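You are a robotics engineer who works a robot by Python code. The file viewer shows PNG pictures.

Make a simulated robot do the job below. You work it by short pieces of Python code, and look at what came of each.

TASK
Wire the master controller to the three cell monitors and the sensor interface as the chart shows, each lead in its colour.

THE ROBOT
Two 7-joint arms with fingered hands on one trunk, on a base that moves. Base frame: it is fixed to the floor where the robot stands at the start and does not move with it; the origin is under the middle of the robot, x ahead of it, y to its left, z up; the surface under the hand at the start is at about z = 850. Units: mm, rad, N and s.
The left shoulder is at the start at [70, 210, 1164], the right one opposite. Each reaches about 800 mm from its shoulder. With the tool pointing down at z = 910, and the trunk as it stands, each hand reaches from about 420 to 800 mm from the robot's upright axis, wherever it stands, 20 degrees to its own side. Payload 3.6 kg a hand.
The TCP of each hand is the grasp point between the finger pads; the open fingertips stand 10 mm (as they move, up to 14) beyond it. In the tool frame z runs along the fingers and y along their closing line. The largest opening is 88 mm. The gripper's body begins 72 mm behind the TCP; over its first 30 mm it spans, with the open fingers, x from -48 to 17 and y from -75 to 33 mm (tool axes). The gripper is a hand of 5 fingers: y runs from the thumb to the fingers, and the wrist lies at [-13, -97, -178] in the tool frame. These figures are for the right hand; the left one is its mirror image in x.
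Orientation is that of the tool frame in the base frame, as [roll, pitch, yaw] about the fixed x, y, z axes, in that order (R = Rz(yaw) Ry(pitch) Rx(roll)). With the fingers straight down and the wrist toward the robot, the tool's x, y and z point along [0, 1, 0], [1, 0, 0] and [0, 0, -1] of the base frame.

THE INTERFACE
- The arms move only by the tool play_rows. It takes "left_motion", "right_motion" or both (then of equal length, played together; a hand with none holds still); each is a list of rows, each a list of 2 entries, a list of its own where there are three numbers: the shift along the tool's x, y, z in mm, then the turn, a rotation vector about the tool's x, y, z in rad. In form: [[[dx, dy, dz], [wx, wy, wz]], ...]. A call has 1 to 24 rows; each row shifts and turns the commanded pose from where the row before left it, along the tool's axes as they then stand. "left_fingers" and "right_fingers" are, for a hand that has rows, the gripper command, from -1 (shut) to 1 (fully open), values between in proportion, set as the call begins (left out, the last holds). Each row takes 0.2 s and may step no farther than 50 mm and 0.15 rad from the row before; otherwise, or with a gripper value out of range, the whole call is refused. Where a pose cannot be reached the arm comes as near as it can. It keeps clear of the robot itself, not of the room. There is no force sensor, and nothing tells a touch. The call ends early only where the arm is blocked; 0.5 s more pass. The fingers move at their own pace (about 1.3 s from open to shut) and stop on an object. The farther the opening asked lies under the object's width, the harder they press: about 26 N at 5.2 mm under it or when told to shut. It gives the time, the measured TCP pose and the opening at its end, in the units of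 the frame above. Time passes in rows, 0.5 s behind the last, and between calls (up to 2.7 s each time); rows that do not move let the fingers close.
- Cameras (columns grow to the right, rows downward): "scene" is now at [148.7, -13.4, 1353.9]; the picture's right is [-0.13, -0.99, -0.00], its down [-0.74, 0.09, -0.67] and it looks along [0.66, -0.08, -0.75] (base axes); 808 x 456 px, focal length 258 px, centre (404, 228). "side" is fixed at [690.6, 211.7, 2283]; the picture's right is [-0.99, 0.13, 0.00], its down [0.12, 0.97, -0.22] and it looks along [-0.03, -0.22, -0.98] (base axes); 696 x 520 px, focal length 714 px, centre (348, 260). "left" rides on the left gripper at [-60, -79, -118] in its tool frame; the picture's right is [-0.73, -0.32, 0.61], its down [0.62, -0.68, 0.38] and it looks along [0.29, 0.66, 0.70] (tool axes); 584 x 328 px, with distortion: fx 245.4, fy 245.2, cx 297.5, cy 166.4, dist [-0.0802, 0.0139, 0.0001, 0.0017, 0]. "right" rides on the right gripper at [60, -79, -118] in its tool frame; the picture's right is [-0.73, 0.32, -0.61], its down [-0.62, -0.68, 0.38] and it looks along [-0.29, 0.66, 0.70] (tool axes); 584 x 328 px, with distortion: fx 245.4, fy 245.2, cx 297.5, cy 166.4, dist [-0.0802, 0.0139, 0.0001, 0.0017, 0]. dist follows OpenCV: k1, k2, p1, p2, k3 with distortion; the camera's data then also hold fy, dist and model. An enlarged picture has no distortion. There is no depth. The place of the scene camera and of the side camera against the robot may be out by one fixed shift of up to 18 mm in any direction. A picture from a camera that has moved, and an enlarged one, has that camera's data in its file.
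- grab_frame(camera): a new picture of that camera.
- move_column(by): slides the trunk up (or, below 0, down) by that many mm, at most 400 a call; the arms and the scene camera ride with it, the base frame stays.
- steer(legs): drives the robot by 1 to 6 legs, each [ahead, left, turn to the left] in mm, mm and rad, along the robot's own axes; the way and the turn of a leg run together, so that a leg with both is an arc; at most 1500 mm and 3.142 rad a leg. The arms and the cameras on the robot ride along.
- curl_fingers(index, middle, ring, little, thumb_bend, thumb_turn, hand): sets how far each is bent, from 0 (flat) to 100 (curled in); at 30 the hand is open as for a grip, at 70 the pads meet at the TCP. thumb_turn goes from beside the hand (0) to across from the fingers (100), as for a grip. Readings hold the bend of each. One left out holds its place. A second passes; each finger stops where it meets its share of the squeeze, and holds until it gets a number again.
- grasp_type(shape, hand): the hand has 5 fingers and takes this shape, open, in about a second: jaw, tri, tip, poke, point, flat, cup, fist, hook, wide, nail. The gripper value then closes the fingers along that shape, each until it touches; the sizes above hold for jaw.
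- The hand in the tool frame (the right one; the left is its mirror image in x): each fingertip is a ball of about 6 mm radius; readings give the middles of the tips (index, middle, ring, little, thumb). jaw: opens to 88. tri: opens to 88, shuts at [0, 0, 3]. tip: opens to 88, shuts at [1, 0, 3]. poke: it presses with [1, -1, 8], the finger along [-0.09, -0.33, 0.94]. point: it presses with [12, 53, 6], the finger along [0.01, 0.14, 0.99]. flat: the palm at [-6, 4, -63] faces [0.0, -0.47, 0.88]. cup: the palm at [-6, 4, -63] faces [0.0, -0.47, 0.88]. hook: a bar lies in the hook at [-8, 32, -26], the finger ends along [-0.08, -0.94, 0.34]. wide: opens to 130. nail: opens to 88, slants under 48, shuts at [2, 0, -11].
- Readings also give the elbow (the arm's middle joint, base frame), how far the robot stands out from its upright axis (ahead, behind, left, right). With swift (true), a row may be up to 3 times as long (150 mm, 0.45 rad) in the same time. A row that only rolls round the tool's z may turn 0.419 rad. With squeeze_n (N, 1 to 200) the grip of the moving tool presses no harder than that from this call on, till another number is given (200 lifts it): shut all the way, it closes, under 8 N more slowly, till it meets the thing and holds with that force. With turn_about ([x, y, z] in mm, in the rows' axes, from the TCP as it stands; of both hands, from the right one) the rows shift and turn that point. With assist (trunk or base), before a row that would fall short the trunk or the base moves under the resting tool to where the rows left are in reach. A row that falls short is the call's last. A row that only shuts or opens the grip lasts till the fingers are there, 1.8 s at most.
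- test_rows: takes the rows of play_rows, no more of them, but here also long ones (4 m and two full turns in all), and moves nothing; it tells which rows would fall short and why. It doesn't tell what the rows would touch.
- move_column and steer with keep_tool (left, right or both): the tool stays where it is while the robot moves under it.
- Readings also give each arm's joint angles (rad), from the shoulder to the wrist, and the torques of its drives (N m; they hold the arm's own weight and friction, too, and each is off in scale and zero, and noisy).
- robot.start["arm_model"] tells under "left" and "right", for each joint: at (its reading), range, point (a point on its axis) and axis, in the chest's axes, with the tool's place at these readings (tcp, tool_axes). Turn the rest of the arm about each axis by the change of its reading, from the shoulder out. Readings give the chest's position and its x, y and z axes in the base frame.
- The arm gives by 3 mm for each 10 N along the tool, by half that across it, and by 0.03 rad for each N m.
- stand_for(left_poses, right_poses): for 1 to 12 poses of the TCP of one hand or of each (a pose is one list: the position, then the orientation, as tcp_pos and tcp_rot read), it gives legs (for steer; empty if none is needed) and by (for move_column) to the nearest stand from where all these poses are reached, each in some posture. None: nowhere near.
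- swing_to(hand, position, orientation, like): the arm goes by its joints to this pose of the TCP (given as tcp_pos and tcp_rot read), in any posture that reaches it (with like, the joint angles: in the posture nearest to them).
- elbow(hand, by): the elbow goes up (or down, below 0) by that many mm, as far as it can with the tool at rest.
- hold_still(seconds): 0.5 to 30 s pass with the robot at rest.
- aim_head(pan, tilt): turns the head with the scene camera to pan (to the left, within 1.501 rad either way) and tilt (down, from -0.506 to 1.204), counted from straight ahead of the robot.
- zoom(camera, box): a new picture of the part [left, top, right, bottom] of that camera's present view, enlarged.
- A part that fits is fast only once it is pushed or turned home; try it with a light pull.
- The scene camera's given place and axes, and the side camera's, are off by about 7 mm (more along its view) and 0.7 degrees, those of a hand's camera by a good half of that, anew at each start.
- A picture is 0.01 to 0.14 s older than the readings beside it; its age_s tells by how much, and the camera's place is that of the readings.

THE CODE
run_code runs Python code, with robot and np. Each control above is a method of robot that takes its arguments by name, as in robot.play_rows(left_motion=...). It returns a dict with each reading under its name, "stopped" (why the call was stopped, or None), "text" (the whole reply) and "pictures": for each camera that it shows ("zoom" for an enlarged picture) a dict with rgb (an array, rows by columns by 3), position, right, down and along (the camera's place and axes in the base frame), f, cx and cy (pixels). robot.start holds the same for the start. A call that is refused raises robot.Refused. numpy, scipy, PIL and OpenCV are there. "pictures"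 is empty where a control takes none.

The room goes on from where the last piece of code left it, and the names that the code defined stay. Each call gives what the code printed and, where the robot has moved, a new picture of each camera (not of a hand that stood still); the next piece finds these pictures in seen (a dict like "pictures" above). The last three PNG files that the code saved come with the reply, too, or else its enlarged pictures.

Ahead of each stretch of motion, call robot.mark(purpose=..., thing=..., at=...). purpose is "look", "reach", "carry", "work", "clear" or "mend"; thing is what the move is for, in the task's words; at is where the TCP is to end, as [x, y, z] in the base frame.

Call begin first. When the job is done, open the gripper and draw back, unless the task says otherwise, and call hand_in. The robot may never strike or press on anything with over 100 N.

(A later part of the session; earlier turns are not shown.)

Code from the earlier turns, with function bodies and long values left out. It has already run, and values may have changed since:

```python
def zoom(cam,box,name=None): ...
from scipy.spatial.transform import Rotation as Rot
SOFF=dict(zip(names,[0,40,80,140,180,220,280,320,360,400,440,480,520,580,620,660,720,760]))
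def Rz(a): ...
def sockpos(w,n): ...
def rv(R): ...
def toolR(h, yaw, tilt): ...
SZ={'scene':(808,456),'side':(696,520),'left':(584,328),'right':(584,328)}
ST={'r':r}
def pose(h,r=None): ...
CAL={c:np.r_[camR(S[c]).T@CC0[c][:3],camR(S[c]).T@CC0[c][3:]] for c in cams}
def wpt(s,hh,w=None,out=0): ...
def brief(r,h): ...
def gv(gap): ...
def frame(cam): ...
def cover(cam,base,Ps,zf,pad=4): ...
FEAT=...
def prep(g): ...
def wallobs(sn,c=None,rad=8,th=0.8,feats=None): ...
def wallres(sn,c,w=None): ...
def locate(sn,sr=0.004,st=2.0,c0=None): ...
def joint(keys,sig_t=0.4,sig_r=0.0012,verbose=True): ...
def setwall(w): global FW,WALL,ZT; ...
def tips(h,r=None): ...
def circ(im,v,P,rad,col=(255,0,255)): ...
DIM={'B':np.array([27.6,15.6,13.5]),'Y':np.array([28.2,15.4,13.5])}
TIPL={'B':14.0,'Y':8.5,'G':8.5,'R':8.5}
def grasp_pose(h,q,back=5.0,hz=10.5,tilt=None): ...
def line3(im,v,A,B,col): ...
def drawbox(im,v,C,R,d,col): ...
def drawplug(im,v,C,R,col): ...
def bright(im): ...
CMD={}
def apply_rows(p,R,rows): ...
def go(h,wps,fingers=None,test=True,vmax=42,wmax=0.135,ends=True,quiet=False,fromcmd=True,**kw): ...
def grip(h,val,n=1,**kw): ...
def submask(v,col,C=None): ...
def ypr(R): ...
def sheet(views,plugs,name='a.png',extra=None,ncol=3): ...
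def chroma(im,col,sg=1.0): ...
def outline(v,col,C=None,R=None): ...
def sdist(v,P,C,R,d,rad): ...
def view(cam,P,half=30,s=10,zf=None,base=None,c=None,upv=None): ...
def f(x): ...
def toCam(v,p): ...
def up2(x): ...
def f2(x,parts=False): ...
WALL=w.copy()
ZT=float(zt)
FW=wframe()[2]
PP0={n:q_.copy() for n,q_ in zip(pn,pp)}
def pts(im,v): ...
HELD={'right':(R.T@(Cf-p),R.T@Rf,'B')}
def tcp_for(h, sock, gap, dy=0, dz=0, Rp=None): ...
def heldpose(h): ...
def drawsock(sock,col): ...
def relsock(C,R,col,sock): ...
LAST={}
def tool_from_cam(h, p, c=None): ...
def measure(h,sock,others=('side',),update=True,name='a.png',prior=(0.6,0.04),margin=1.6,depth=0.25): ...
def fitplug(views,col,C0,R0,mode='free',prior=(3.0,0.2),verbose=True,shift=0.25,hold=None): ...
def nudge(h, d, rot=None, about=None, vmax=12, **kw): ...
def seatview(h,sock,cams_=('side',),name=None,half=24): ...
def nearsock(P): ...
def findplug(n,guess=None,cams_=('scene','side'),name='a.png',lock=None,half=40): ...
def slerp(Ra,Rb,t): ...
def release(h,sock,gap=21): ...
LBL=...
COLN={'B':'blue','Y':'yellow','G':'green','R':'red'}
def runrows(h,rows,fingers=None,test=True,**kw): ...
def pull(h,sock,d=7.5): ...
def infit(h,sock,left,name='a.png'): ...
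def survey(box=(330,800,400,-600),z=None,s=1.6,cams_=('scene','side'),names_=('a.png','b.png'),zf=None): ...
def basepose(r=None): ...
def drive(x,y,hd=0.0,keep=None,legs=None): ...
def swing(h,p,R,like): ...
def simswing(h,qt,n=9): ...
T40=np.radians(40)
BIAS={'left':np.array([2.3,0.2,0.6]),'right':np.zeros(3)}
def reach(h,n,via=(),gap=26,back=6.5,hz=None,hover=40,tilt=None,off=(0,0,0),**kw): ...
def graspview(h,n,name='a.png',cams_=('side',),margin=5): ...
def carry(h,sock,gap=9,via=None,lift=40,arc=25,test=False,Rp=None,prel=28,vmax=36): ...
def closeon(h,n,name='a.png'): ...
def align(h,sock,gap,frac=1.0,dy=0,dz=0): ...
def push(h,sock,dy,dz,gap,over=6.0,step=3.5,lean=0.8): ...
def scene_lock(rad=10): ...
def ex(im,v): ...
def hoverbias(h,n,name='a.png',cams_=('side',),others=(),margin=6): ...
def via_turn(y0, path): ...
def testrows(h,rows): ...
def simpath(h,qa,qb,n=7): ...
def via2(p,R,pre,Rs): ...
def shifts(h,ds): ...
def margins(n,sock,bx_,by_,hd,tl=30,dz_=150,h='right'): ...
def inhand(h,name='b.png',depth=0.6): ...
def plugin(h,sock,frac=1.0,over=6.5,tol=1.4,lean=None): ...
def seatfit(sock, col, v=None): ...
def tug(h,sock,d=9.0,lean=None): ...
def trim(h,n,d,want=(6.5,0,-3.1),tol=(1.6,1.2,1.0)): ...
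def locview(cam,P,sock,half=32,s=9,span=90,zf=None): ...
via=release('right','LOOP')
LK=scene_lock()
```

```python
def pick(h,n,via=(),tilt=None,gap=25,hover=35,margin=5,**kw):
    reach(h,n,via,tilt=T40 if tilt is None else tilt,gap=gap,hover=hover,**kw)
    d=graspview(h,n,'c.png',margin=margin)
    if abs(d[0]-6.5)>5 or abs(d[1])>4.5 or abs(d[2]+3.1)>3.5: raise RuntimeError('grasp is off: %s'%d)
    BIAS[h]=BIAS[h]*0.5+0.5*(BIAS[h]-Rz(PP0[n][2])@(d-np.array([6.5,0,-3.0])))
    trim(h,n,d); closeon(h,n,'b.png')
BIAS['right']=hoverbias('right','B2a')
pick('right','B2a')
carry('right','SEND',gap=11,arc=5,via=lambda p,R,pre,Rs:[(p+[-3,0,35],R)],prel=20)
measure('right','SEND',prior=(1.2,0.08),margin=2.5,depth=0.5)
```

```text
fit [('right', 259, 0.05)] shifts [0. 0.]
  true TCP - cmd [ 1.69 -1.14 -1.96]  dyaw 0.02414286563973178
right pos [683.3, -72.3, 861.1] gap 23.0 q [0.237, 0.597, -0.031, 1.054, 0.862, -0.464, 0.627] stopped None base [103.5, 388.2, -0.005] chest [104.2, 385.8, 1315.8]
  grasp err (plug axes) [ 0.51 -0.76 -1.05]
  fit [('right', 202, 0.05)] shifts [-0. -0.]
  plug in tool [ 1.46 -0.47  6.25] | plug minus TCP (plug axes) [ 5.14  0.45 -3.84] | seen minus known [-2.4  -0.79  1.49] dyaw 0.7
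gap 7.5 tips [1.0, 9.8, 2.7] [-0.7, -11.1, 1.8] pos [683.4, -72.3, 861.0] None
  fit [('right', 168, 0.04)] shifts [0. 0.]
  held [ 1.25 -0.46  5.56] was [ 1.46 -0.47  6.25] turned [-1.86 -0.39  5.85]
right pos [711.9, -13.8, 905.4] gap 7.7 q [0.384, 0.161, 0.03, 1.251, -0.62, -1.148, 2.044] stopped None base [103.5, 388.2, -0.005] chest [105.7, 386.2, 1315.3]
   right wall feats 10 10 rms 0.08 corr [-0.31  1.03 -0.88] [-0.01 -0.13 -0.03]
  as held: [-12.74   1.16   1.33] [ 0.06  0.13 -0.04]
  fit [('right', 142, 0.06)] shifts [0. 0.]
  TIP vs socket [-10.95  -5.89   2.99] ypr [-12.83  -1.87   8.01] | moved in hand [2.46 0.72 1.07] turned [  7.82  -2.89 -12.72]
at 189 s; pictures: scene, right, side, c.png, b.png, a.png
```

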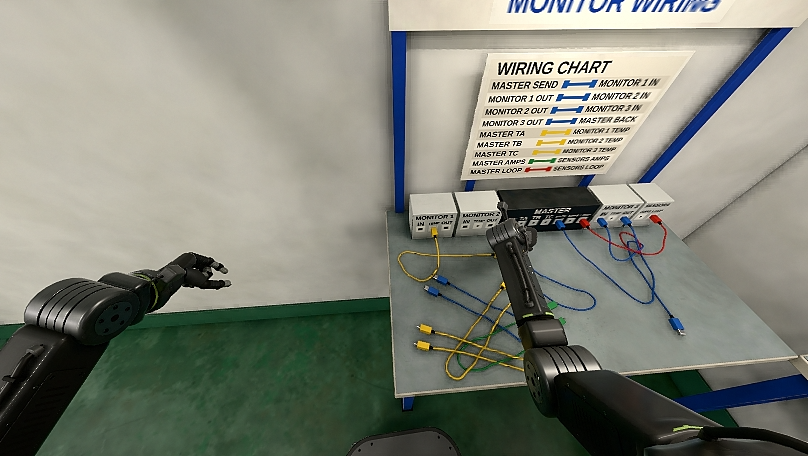

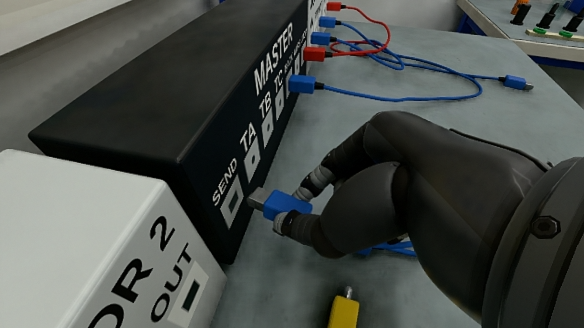

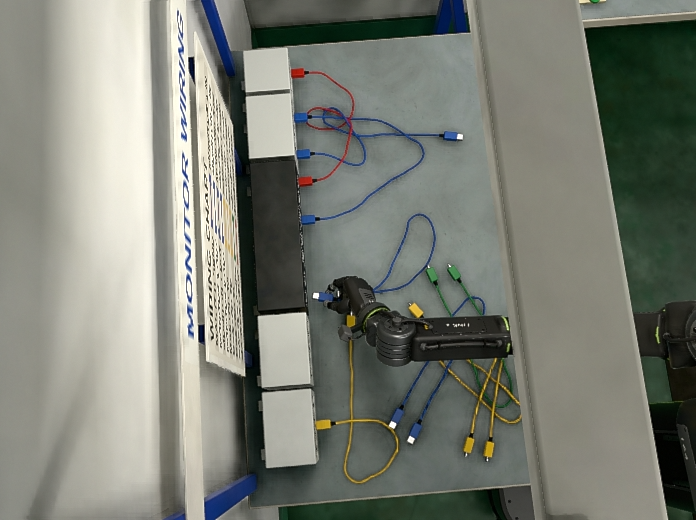

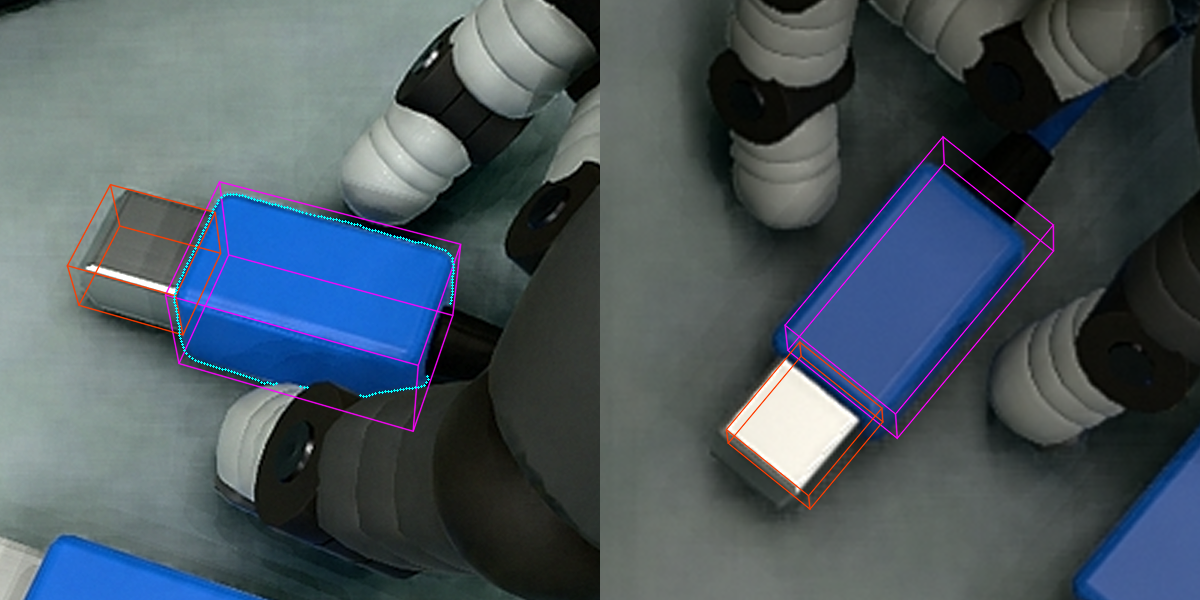

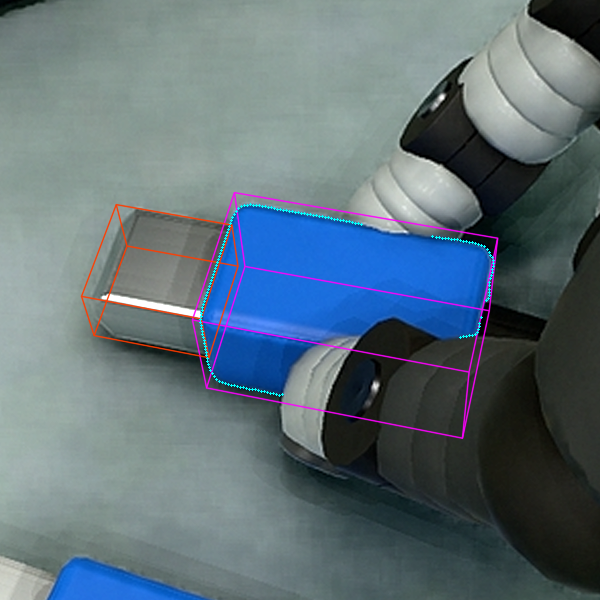

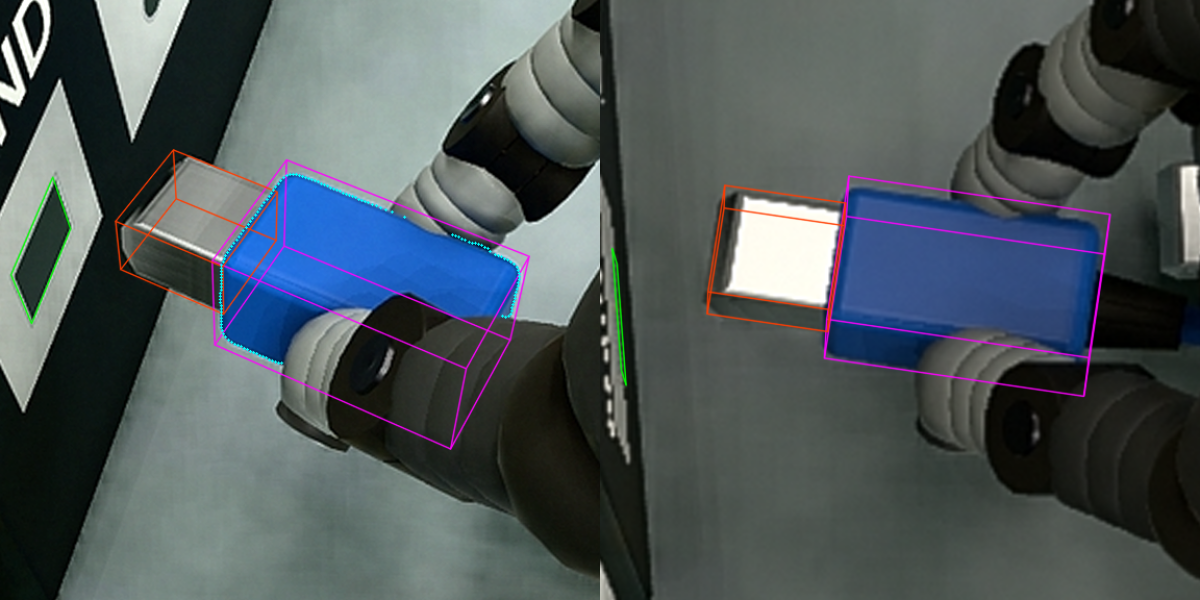

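```python
def playangle(h):
    # how far the plug is turned about the tool's z from a square pinch (deg, + = thumb forward)
    y=HELD[h][1][:,1]*(-1 if h=='right' else 1)      # the plug's side axis, pointing along +y of the tool
    a=np.degrees(np.arctan2(-y[0],y[1])); return a if h=='right' else -a
def push(h,sock,dy,dz,gap,over=6.0,lean=1.0,phi_push=None):
    p,R=CMD[h]; col=HELD[h][2]; W=Rz(WALL[3]); L=TIPL[col]; sg=1 if h=='right' else -1
    phi_push=(-5.0 if h=='right' else -2.0) if phi_push is None else phi_push
    D=np.radians(np.clip(playangle(h)-phi_push,0,16))*sg; print('  play',round(playangle(h),1),'roll by',np.degrees(D).round(1))
    robot.mark(purpose='work',thing='%s plug into %s'%(COLN[col],LBL[sock]),at=(p+FW*(gap+L)).tolist())
    depth=[-1.5]+([-1.0] if abs(dy)+abs(dz)>1.0 else [])+[2.5]+list(np.linspace(2.5,L+over,6 if col=='B' else 5)[1:])
    piv=np.array([0.5*sg,11,3.]); rows=[]; pc,Rc=p,R; rs=3.0 if col=='B' else 2.5; re=rs+(7 if col=='B' else 6)
    for d in depth:
        u=float(np.clip((d-rs)/(re-rs),0,1)); ul=float(np.clip((d-rs)/(L+over-rs),0,1))
        Rn=R@Rot.from_rotvec([0,0,D*u]).as_matrix()
        pn=p+W@np.array([max(gap+d,0.2),dy+sg*lean*ul,dz])+R@piv-Rn@piv
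        rows.append([(Rc.T@(pn-pc)).tolist(),rv(Rc.T@Rn).tolist()]); pc,Rc=pn,Rn
    r=runrows(h,rows); LAST['D']=D
    print('  give',W.T@(pose(h)[0]-CMD[h][0]),'torques',r[h+'_joint torques'],'tips',r[h+'_fingertips'][0],r[h+'_fingertips'][4]); return r
def plugin(h,sock,frac=1.0,over=6.0,tol=1.4,lean=None,go_=True):
    if go_:
        Pn,Rn=align(h,sock,2.8,frac); go(h,[(Pn,Rn)],wmax=0.09,vmax=8)
        e,a=measure(h,sock,depth=0.4,name='b.png',prior=(0.9,0.06),margin=2.2)
    else: e,a=LAST['e'],LAST['a']
    if max(abs(e[1]),abs(e[2]))>tol or np.abs(a[:2]).max()>3.5 or abs(a[2])>5: print('NOT PUSHED'); return False
    push(h,sock,-e[1],-e[2],-e[0],over,lean=(1.2 if h=='right' else 0.6) if lean is None else lean); seatview(h,sock,name='a.png'); seatfit(sock,HELD[h][2]); return True
print(playangle('right'))
measure('right','SEND',prior=(1.2,0.08),margin=1.6,depth=0.6)
plugin('right','SEND')
```

```text
8.73312457529852
   right wall feats 10 10 rms 0.09 corr [-0.3   1.01 -0.88] [-0.01 -0.13 -0.04]
  as held: [-10.96  -5.89   3.  ] [-12.82  -1.87   8.01]
  fit [('right', 135, 0.05)] shifts [0. 0.]
  TIP vs socket [-10.94  -5.98   2.92] ypr [-12.82  -1.86   9.36] | moved in hand [-0.02  0.09  0.08] turned [ 1.35  0.01 -0.  ]
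right pos [719.0, -15.8, 902.9] gap 6.4 q [0.36, 0.257, -0.089, 1.243, -0.586, -1.042, 1.927] stopped None base [103.5, 388.2, -0.005] chest [105.6, 386.2, 1315.5]
  err [ 0.04 -0.49 -1.07] [-0.07  0.26 -0.07] 4 rows
   right wall feats 9 10 rms 0.06 corr [-2.01  0.32 -0.81] [ 0.03 -0.12 -0.04]
  as held: [-1.86 -0.03 -0.31] [-0.15  0.05 -0.08]
  no outline right
  TIP vs socket [-1.86 -0.03 -0.31] ypr [-0.15  0.05 -0.08] | moved in hand [0. 0. 0.] turned [0. 0. 0.]
  play 9.5 roll by 14.5
right pos [742.5, -16.1, 905.0] gap 0.0 q [0.513, 0.18, -0.017, 1.065, -0.599, -1.115, 2.053] stopped None base [103.5, 388.2, -0.005] chest [106.0, 386.3, 1315.5]
  give [ 0.47 -1.18 -0.96] torques [12.01, 2.53, -0.04, 4.09, -0.25, 0.28, 0.08] tips [3.4, -5.1, -0.6] [-6.2, 1.5, -0.3]
  seat: hidden
at 195 s; pictures: scene, right, side, b.png, a.png
```

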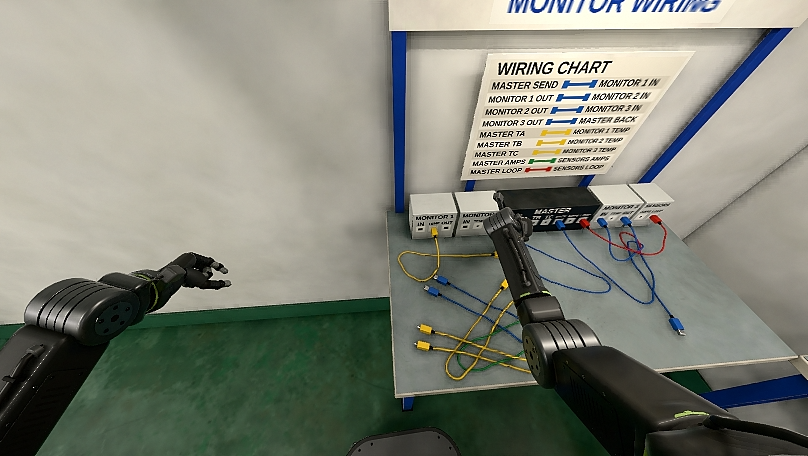

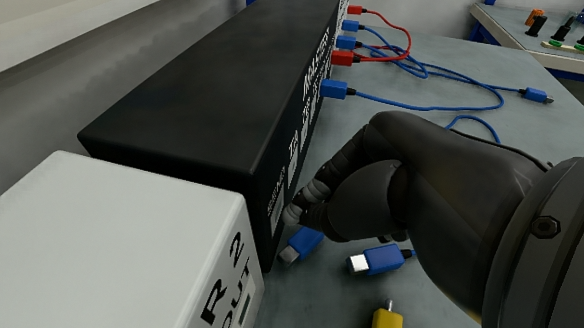

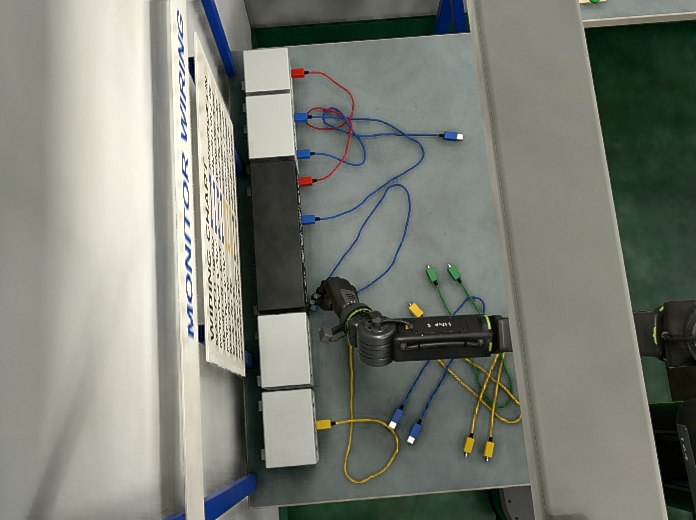

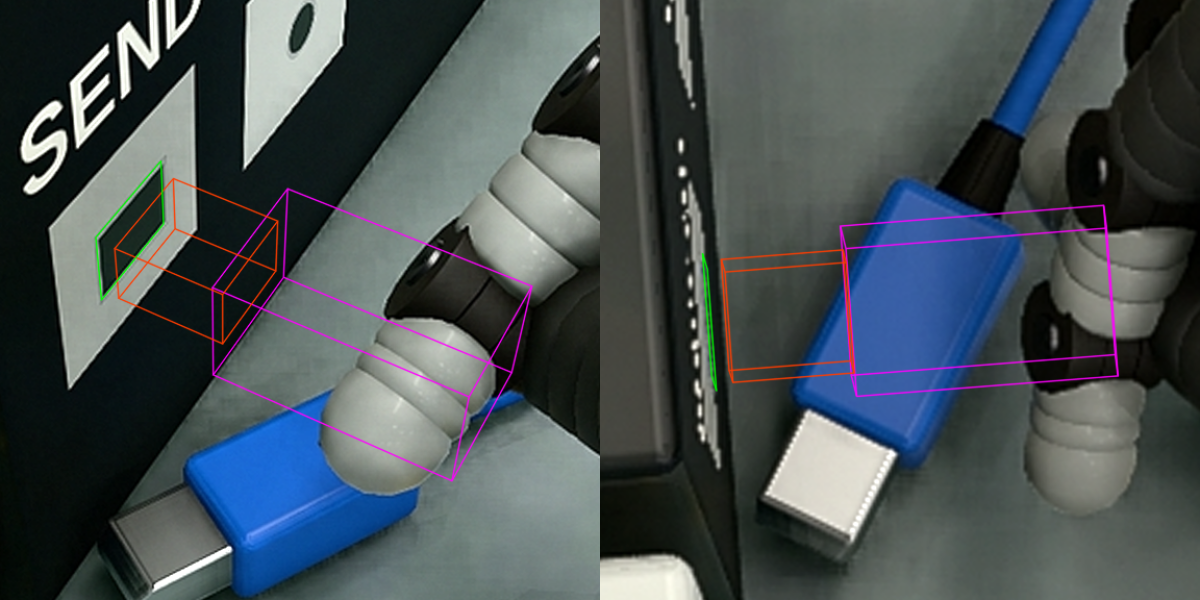

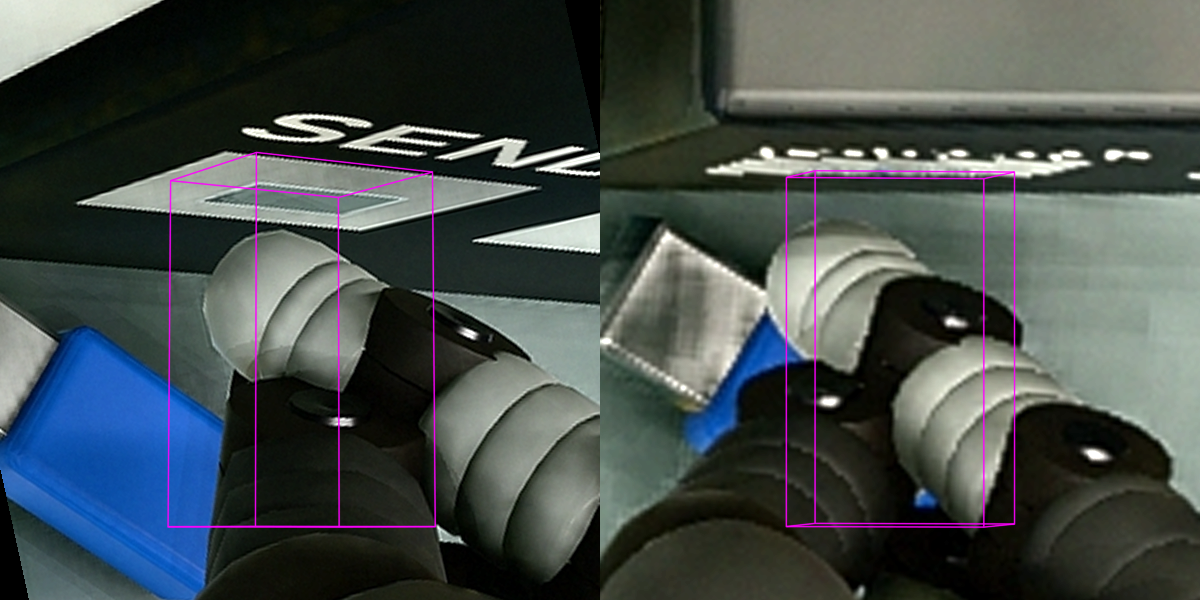

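```python
import inspect
print(BIAS, WALL, {k:(np.round(v[:2],1),np.degrees(v[2]).round(1)) for k,v in PP0.items()})
```

```text
{'left': array([2.3, 0.2, 0.6]), 'right': array([ 2.34, -0.85, -1.53])} [752.75 -96.56 900.73  -0.05] {'Y1a': (array([675.9,  33.7]), np.float64(-99.1)), 'Y1b': (array([632.5,  40.7]), np.float64(-99.0)), 'B1a': (array([610.3, 225.5]), np.float64(54.0)), 'B1b': (array([579.6, 257.1]), np.float64(55.2)), 'Y2a': (array([577.5,  53.5]), np.float64(-52.5)), 'Y2b': (array([544.4,  26.7]), np.float64(-57.2)), 'Ga': (array([500.9, -41.7]), np.float64(-75.1)), 'Gb': (array([455.7, -39.7]), np.float64(-65.9)), 'Y3a': (array([482.6, 297.2]), np.float64(59.7)), 'Y3b': (array([444.8, 310.1]), np.float64(69.6)), 'B2a': (array([688.9, -68.8]), np.float64(42.8)), 'B2b': (array([658.9, -36.7]), np.float64(42.9)), 'B3a': (array([ 607.3, -289.6]), np.float64(64.3)), 'B3b': (array([ 567.6, -272.4]), np.float64(67.3)), 'B4a': (array([ 418.2, -332.3]), np.float64(157.5)), 'B4b': (array([ 412. , -371.4]), np.float64(157.6)), 'Ra': (array([ 441.1, -434.7]), np.float64(183.2)), 'Rb': (array([ 426.8, -449. ]), np.float64(203.5))}
at 195 s; pictures: none, as the robot has not moved
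```

```python
from PIL import Image
ims=[]
for cam in ['scene','side','right']:
    g=robot.grab_frame(camera=cam)
    im=g['pictures'][cam]['rgb']; Image.fromarray(np.array(im,dtype=np.uint8)).save(cam+'.png')
print(g['text'])
```

```text
taken
at 198 s; pictures: scene.png, side.png, right.png
```

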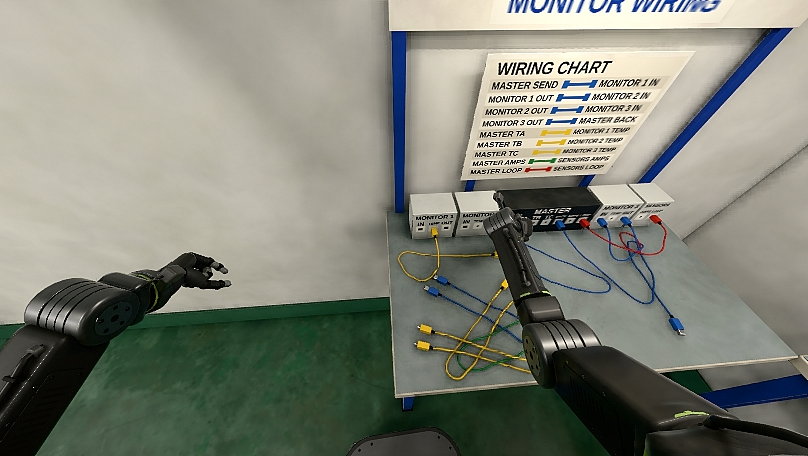

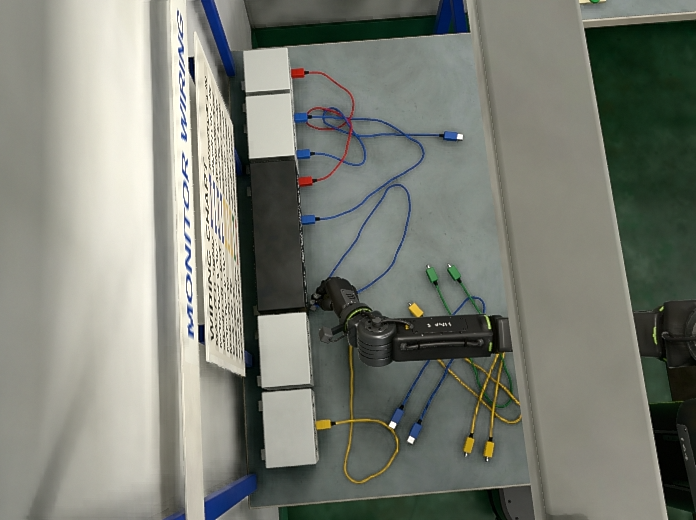

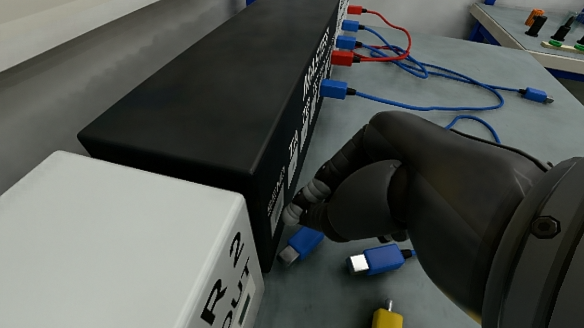

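```python
print(pose('right'), CMD['right'], tips('right'))
print(DIM,TIPL)
```

```text
(array([742.5, -16.1, 905. ]), array([[ 0.78, -0.14,  0.61],
       [-0.12, -0.99, -0.07],
       [ 0.61, -0.02, -0.79]])) (array([742.09, -14.9 , 905.96]), array([[ 0.79, -0.14,  0.6 ],
       [-0.12, -0.99, -0.07],
       [ 0.61, -0.02, -0.79]])) [[745.52 -11.42 907.63]
 [713.06  -9.07 932.46]
 [698.53  -4.03 929.5 ]
 [688.5   -2.27 927.49]
 [737.25 -16.81 901.44]]
{'B': array([28.05, 16.1 , 14.2 ]), 'Y': array([28.05, 16.1 , 14.2 ]), 'G': array([28.05, 16.1 , 14.2 ]), 'R': array([28.05, 16.1 , 14.2 ])} {'B': 13.0, 'Y': 9.2, 'G': 9.2, 'R': 9.2}
at 198 s; pictures: none, as the robot has not moved
```

```python
res={}
sh=[];ob=[]
for n,g in (('B2a',(728,-15,57)),('B2b',(659,-37,43))):
    C=np.array([g[0],g[1],ZT+7.1]); R=Rz(np.radians(g[2]))
    v=locview('right',C,'SEND',half=45,s=300/45,zf=2.5); v['margin']=14
    C1,R1=fitplug([v],'B',C,R,mode='table',shift=0.02,verbose=False); v['margin']=3
    C1,R1=fitplug([v],'B',C1,R1,mode='table',shift=0.02)
    C2,R2=fitplug([v],'B',C1,R1,prior=(1.5,0.2),shift=0.02)
    print(n,C1,ypr(R1),'free',C2,ypr(R2)); res[n]=(C1,R1); sh.append(v); ob.append((C1,R1,'B'))
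sheet(sh,ob,'a.png',extra=pts)
print(sockpos(WALL,'SEND'))
```

```text
right wall feats 3 4 rms 0.03 corr [-1.29 -0.12  0.48] [ 0.03 -0.1  -0.04]
  fit [('right', 185, 0.27)] shifts [-0.  0.]
  fit [('right', 185, 0.17)] shifts [0. 0.]
B2a [737.36 -18.89 857.38] [55.9  0.   0. ] free [737.7  -21.33 851.96] [ 65.93 -30.54  12.95]
   right wall feats 3 4 rms 0.03 corr [-1.31 -0.14  0.41] [ 0.03 -0.13 -0.06]
  fit [('right', 249, 0.09)] shifts [-0.  0.]
  fit [('right', 249, 0.05)] shifts [-0. -0.]
B2b [676.68 -17.06 857.38] [22.72  0.    0.  ] free [676.8  -16.89 857.76] [22.96 -1.16  1.45]
[756.4  -16.64 900.73]
at 204 s; pictures: a.png
```

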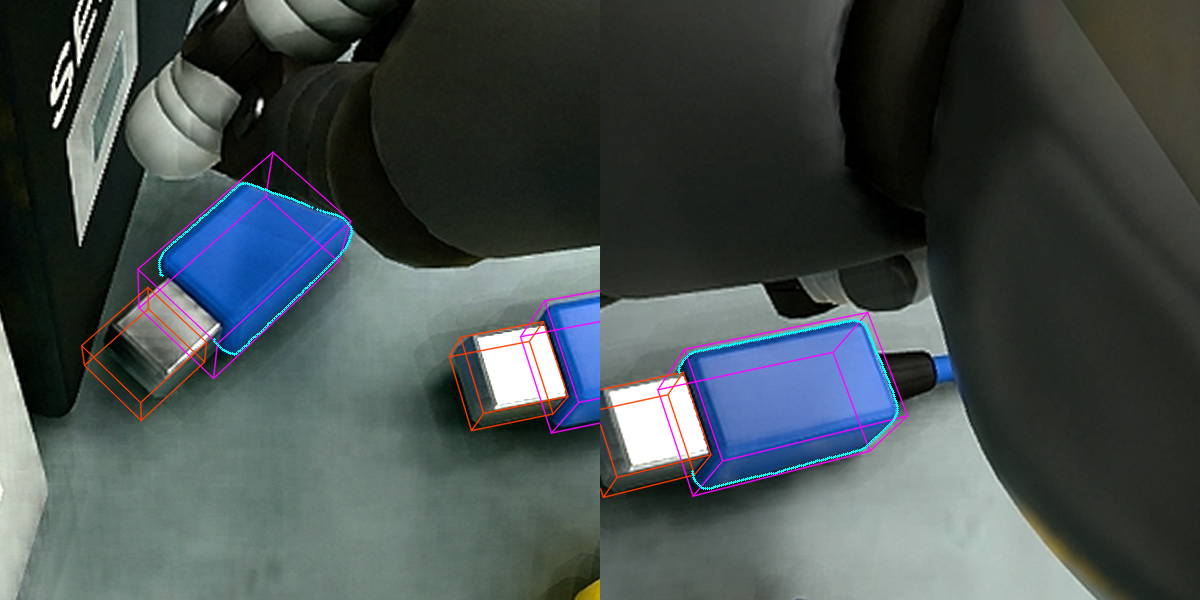

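```python
h='right'; HELD.pop('right',None)
PP0['B2a']=np.array([736.5,-20,np.radians(57)]); PP0['B2b']=np.array([676.7,-17.1,np.radians(22.8)])
q=PP0['B2a']; f=np.array([np.cos(q[2]),np.sin(q[2]),0])
Pb=np.array([q[0],q[1],ZT+9.5])-24*f; Rb=toolR(h,np.radians(45),T40)
robot.mark(purpose='mend',thing='fallen plug of the blue lead',at=Pb.tolist())
p,R=CMD[h]
wps=[(p-FW*14+[0,-3,1],slerp(R,Rb,0.12)),(Pb-BIAS[h]-FW*3+[0,0,32],Rb)]
go(h,wps,test='only')
go(h,wps,fingers=gv(20),vmax=25,wmax=0.12)
print(tips(h))
C=np.array([q[0],q[1],ZT+7.1]); R0=Rz(q[2])
v=locview('right',C,'SEND',half=50,s=6,zf=2.5); v['margin']=8
C1,R1=fitplug([v],'B',C,R0,mode='table',shift=0.02,verbose=False); v['margin']=3
C1,R1=fitplug([v],'B',C1,R1,mode='table',shift=0.02)
C2,R2=fitplug([v],'B',C1,R1,prior=(1.5,0.2),shift=0.02)
print(C1,ypr(R1),'free',C2,ypr(R2))
v2=view('side',C,50,6)
sheet([v,v2],[(C1,R1,'B')],'a.png',extra=pts)
pw,Rw=tool_from_cam(h,v['base'],v['c']); print('true tcp',pw,'cmd',CMD[h][0],pw-CMD[h][0])
```

```text
8 every row is in reach
right fingertips at the last pose, as now bent (base frame): [[715.0, -33.0, 895.0], [695.0, -59.0, 919.0], [682.0, -68.0, 916.0], [674.0, -74.0, 914.0], [718.0, -45.0, 890.0]]
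right pos [719.8, -39.7, 892.5] gap 21.6 q [0.379, 0.737, -0.398, 1.098, 0.784, -0.429, 1.012] stopped None base [103.5, 388.2, -0.005] chest [104.9, 385.9, 1315.0]
  err [ 1.71 -0.55 -0.82] [ 0.23 -0.01 -0.23] 9 rows
[[731.97 -50.15 890.01]
 [695.26 -59.5  918.51]
 [682.61 -67.95 914.81]
 [675.24 -74.82 912.33]
 [708.73 -26.87 890.53]]
   right wall feats 9 9 rms 0.04 corr [-1.69 -0.96 -0.11] [ 0.09 -0.05 -0.1 ]
  fit [('right', 195, 0.1)] shifts [0. 0.]
  fit [('right', 195, 0.05)] shifts [-0. -0.]
[736.28 -21.39 857.38] [56.86  0.    0.  ] free [735.58 -21.33 858.53] [57.21 -1.3   1.29]
true tcp [720.03 -39.9  893.26] cmd [718.09 -39.15 893.32] [ 1.94 -0.76 -0.06]
at 208 s; pictures: scene, right, side, a.png
```

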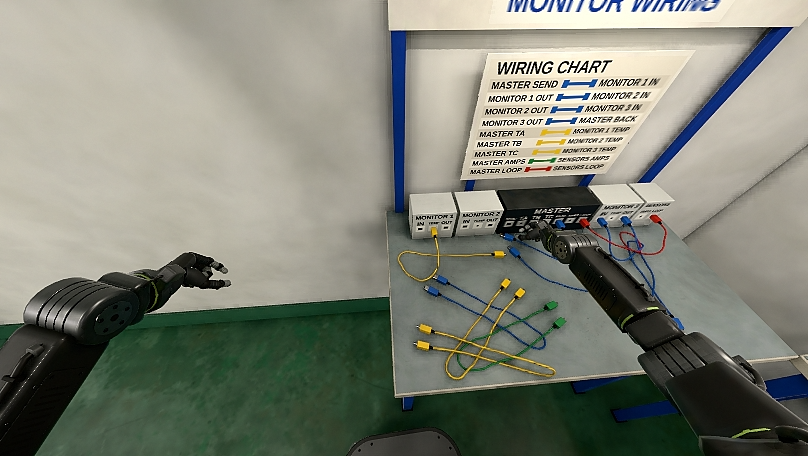

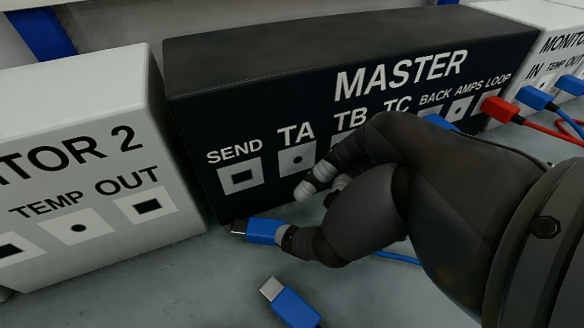

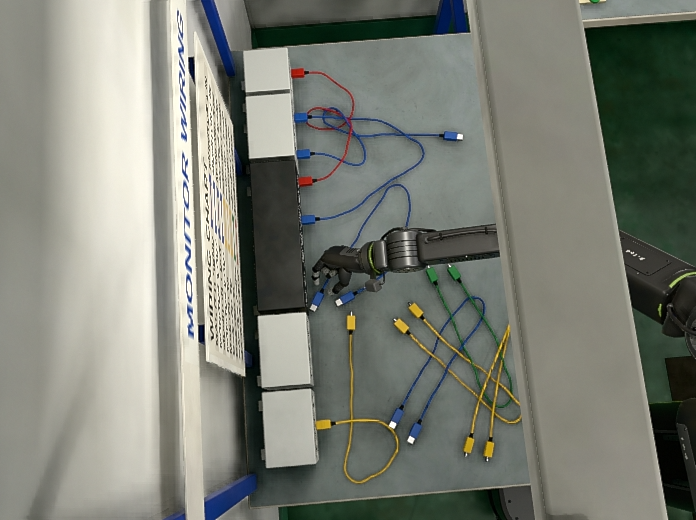

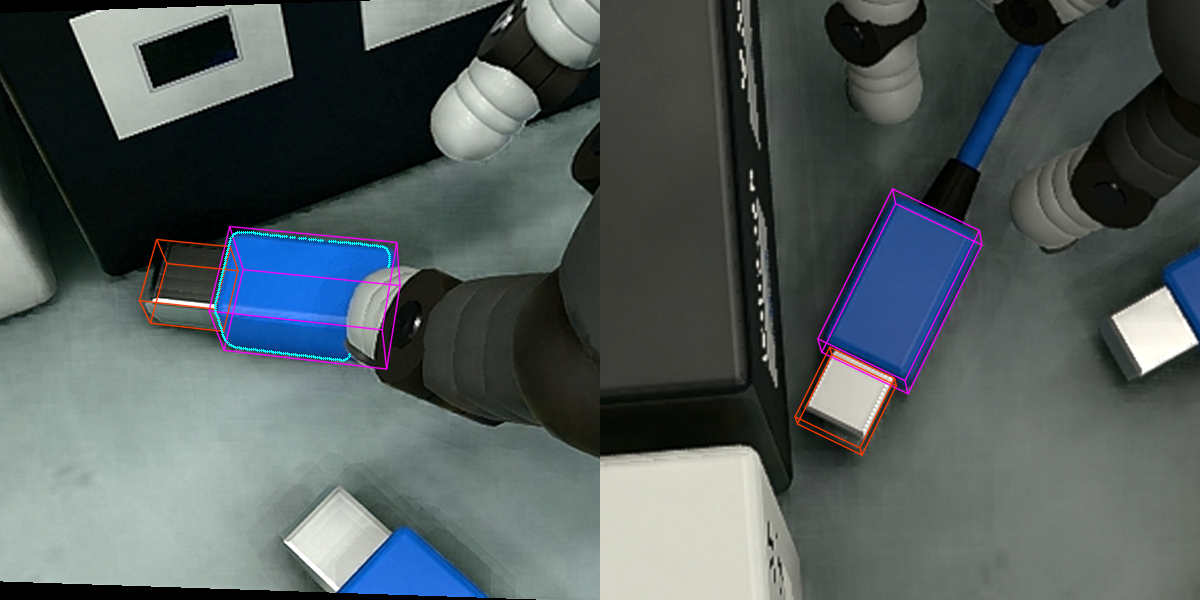

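```python
h='right'
PP0['B2a']=np.array([736.3,-21.4,np.radians(56.9)])
p,R=CMD[h]; p1=np.array([p[0]+4.3,p[1]-0.3,860.8])
robot.mark(purpose='mend',thing='fallen plug of the blue lead',at=[694.,-73.,860.])
d=p1-p
runrows(h,[[(R.T@np.array([d[0]*a,d[1]*a,d[2]*b])).tolist(),[0,0,0]] for a,b in((0.6,0.38),(0.4,0.35),(0,0.19),(0,0.08))])
print(tips(h)[[0,4]])
grip(h,gv(2),n=1)
C=np.array([736.3,-21.4,ZT+7.1]); R0=Rz(np.radians(56.9))
vs=[view('right',C-R0[:,0]*15,40,7.5,zf=2.5),view('side',C-R0[:,0]*15,40,7.5)]
sheet(vs,[(C,R0,'B')],'a.png')
```

```text
right pos [723.6, -40.9, 861.0] gap 21.6 q [0.45, 0.686, -0.483, 0.911, 0.935, -0.321, 0.85] stopped None base [103.5, 388.2, -0.005] chest [105.0, 385.9, 1315.0]
[[735.77 -51.35 858.48]
 [712.53 -28.07 859.06]]
gap 4.5 tips [3.3, 5.0, 2.6] [-0.4, -7.8, 2.0] pos [723.7, -40.9, 861.5] None
at 210 s; pictures: scene, right, side, a.png
```

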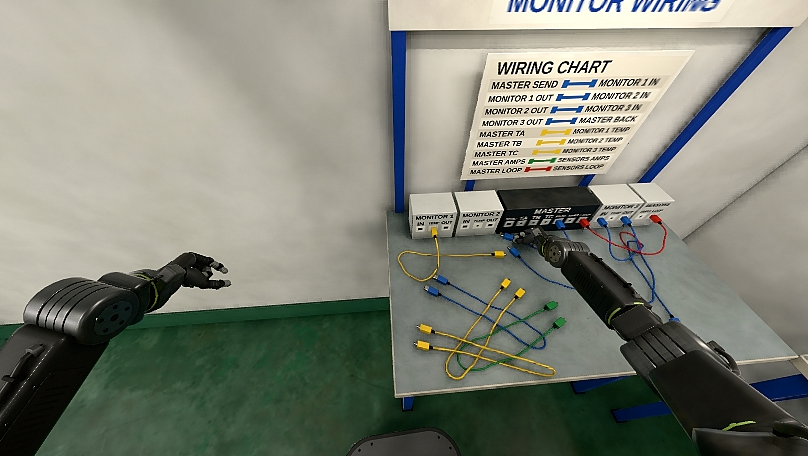

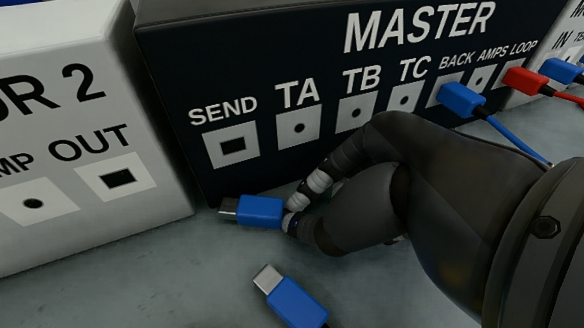

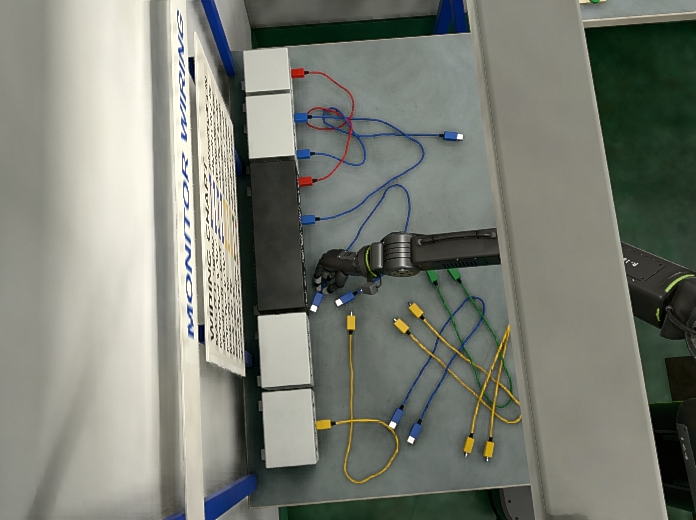

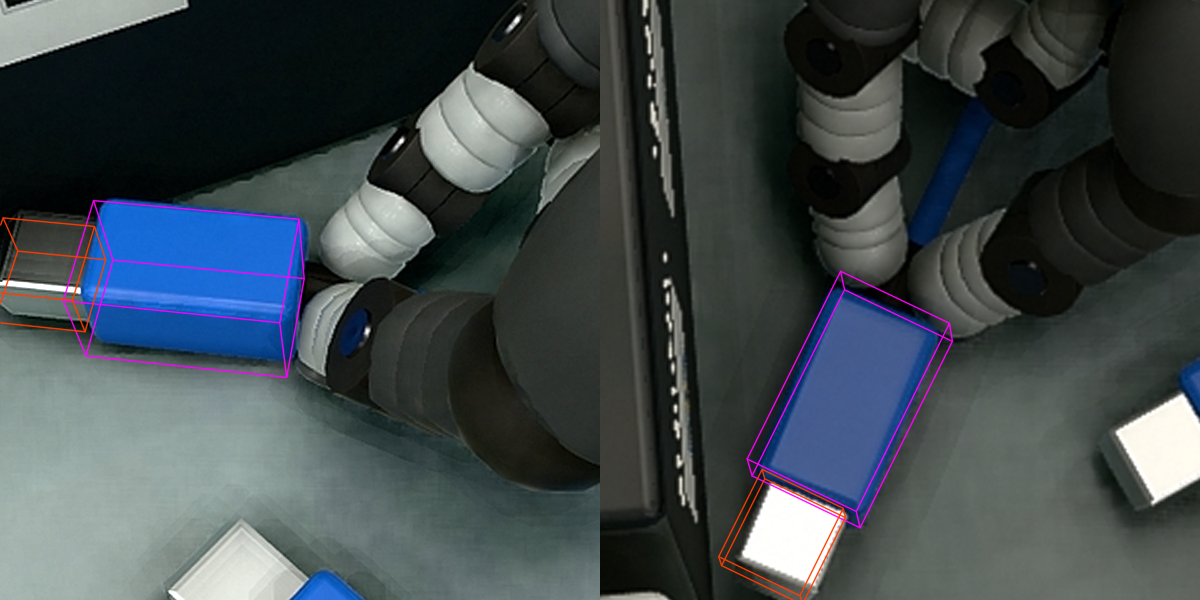

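```python
h='right'; p,R=CMD[h]; d=np.array([-29,-33,0.])
runrows(h,[[(R.T@(d*a+np.array([0,0,b]))).tolist(),[0,0,0]] for a,b in((0.08,-0.6),(0.2,0),(0.27,0),(0.27,0),(0.18,0))])
C=np.array([736.3,-21.4,ZT+7.1])+d; R0=Rz(np.radians(56.9))
vs=[view('right',C,60,5,zf=2.0),view('side',C,60,5)]
sheet(vs,[(C,R0,'B')],'a.png'); print(ST['r']['right_finger_gap'],ST['r']['right_fingertips'])
```

```text
right pos [693.9, -72.9, 858.7] gap 1.3 q [0.375, 0.785, -0.503, 0.96, 1.126, -0.281, 0.745] stopped None base [103.5, 388.2, -0.005] chest [104.6, 386.2, 1315.0]
1.3 [[1.8, 6.9, 3.8], [-7.0, -3.0, -42.3], [-21.2, -4.8, -50.0], [-31.1, -6.5, -55.1], [0.9, -9.7, 3.0]]
at 212 s; pictures: scene, right, side, a.png
```

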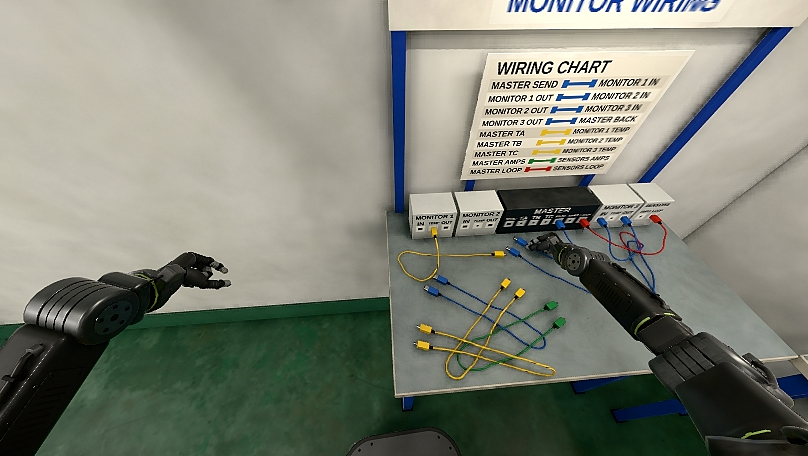

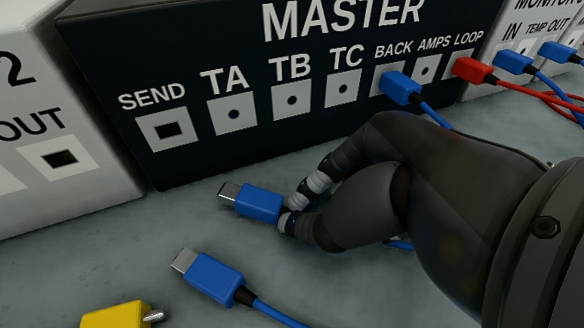

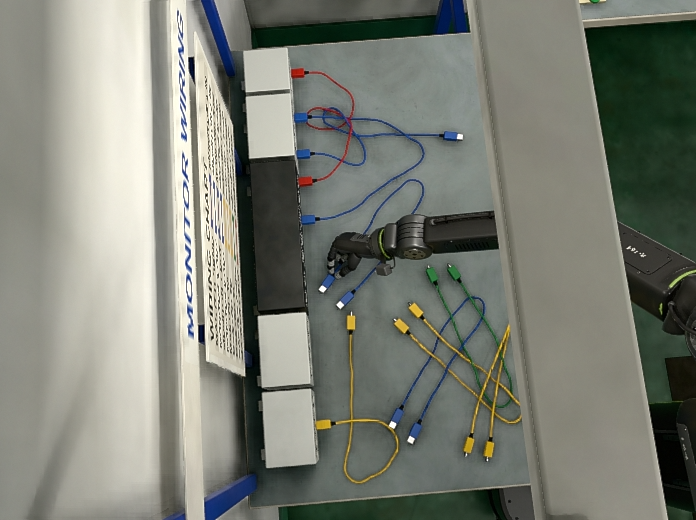

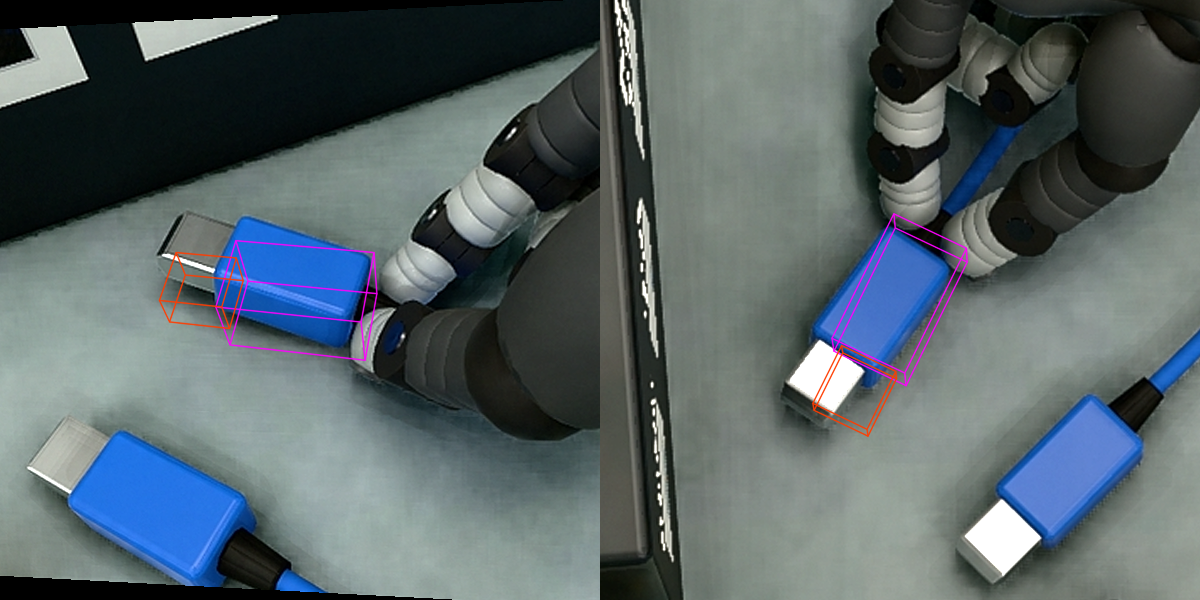

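```python
h='right'; p,R=CMD[h]
r=robot.play_rows(right_motion=[[(R.T@np.array([0,0,0.6])).tolist(),[0,0,0]],[[0,0,0],[0,0,0]]],right_fingers=gv(25)); ST['r']=r; CMD[h]=(p+[0,0,0.6],R)
print(r['right_finger_gap'],r['right_fingertips'],r['right_tcp_pos'])
C=np.array([709,-56,ZT+7.1]); R0=Rz(np.radians(47))
v=locview('right',C,'SEND',half=45,s=300/45,zf=2.5); v['margin']=10
C1,R1=fitplug([v],'B',C,R0,mode='table',shift=0.02,verbose=False); v['margin']=2.5
C1,R1=fitplug([v],'B',C1,R1,mode='table',shift=0.02)
C2,R2=fitplug([v],'B',C1,R1,prior=(1.5,0.2),shift=0.02)
print(C1,ypr(R1),'free',C2,ypr(R2))
v2=view('side',C,45,300/45)
sheet([v,v2],[(C1,R1,'B')],'a.png',extra=pts)
pw,Rw=tool_from_cam(h,v['base'],v['c']); print('true tcp',pw,'cmd',CMD[h][0],pw-CMD[h][0])
```

```text
25.4 [[-0.3, 19.6, 3.8], [-7.4, -2.7, -39.1], [-21.2, -6.3, -45.7], [-29.6, -6.9, -52.4], [0.5, -21.4, 3.5]] [693.7, -72.9, 859.0]
   right wall feats 9 9 rms 0.04 corr [-1.36 -0.5   0.77] [ 0.04 -0.03 -0.03]
  fit [('right', 251, 0.1)] shifts [0.   0.01]
  fit [('right', 251, 0.04)] shifts [0. 0.]
[712.37 -52.56 857.38] [49.14  0.    0.  ] free [711.53 -52.47 858.51] [49.03  0.13  0.43]
true tcp [695.   -72.79 860.54] cmd [693.39 -72.45 860.8 ] [ 1.61 -0.34 -0.26]
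at 214 s; pictures: scene, right, side, a.png
```

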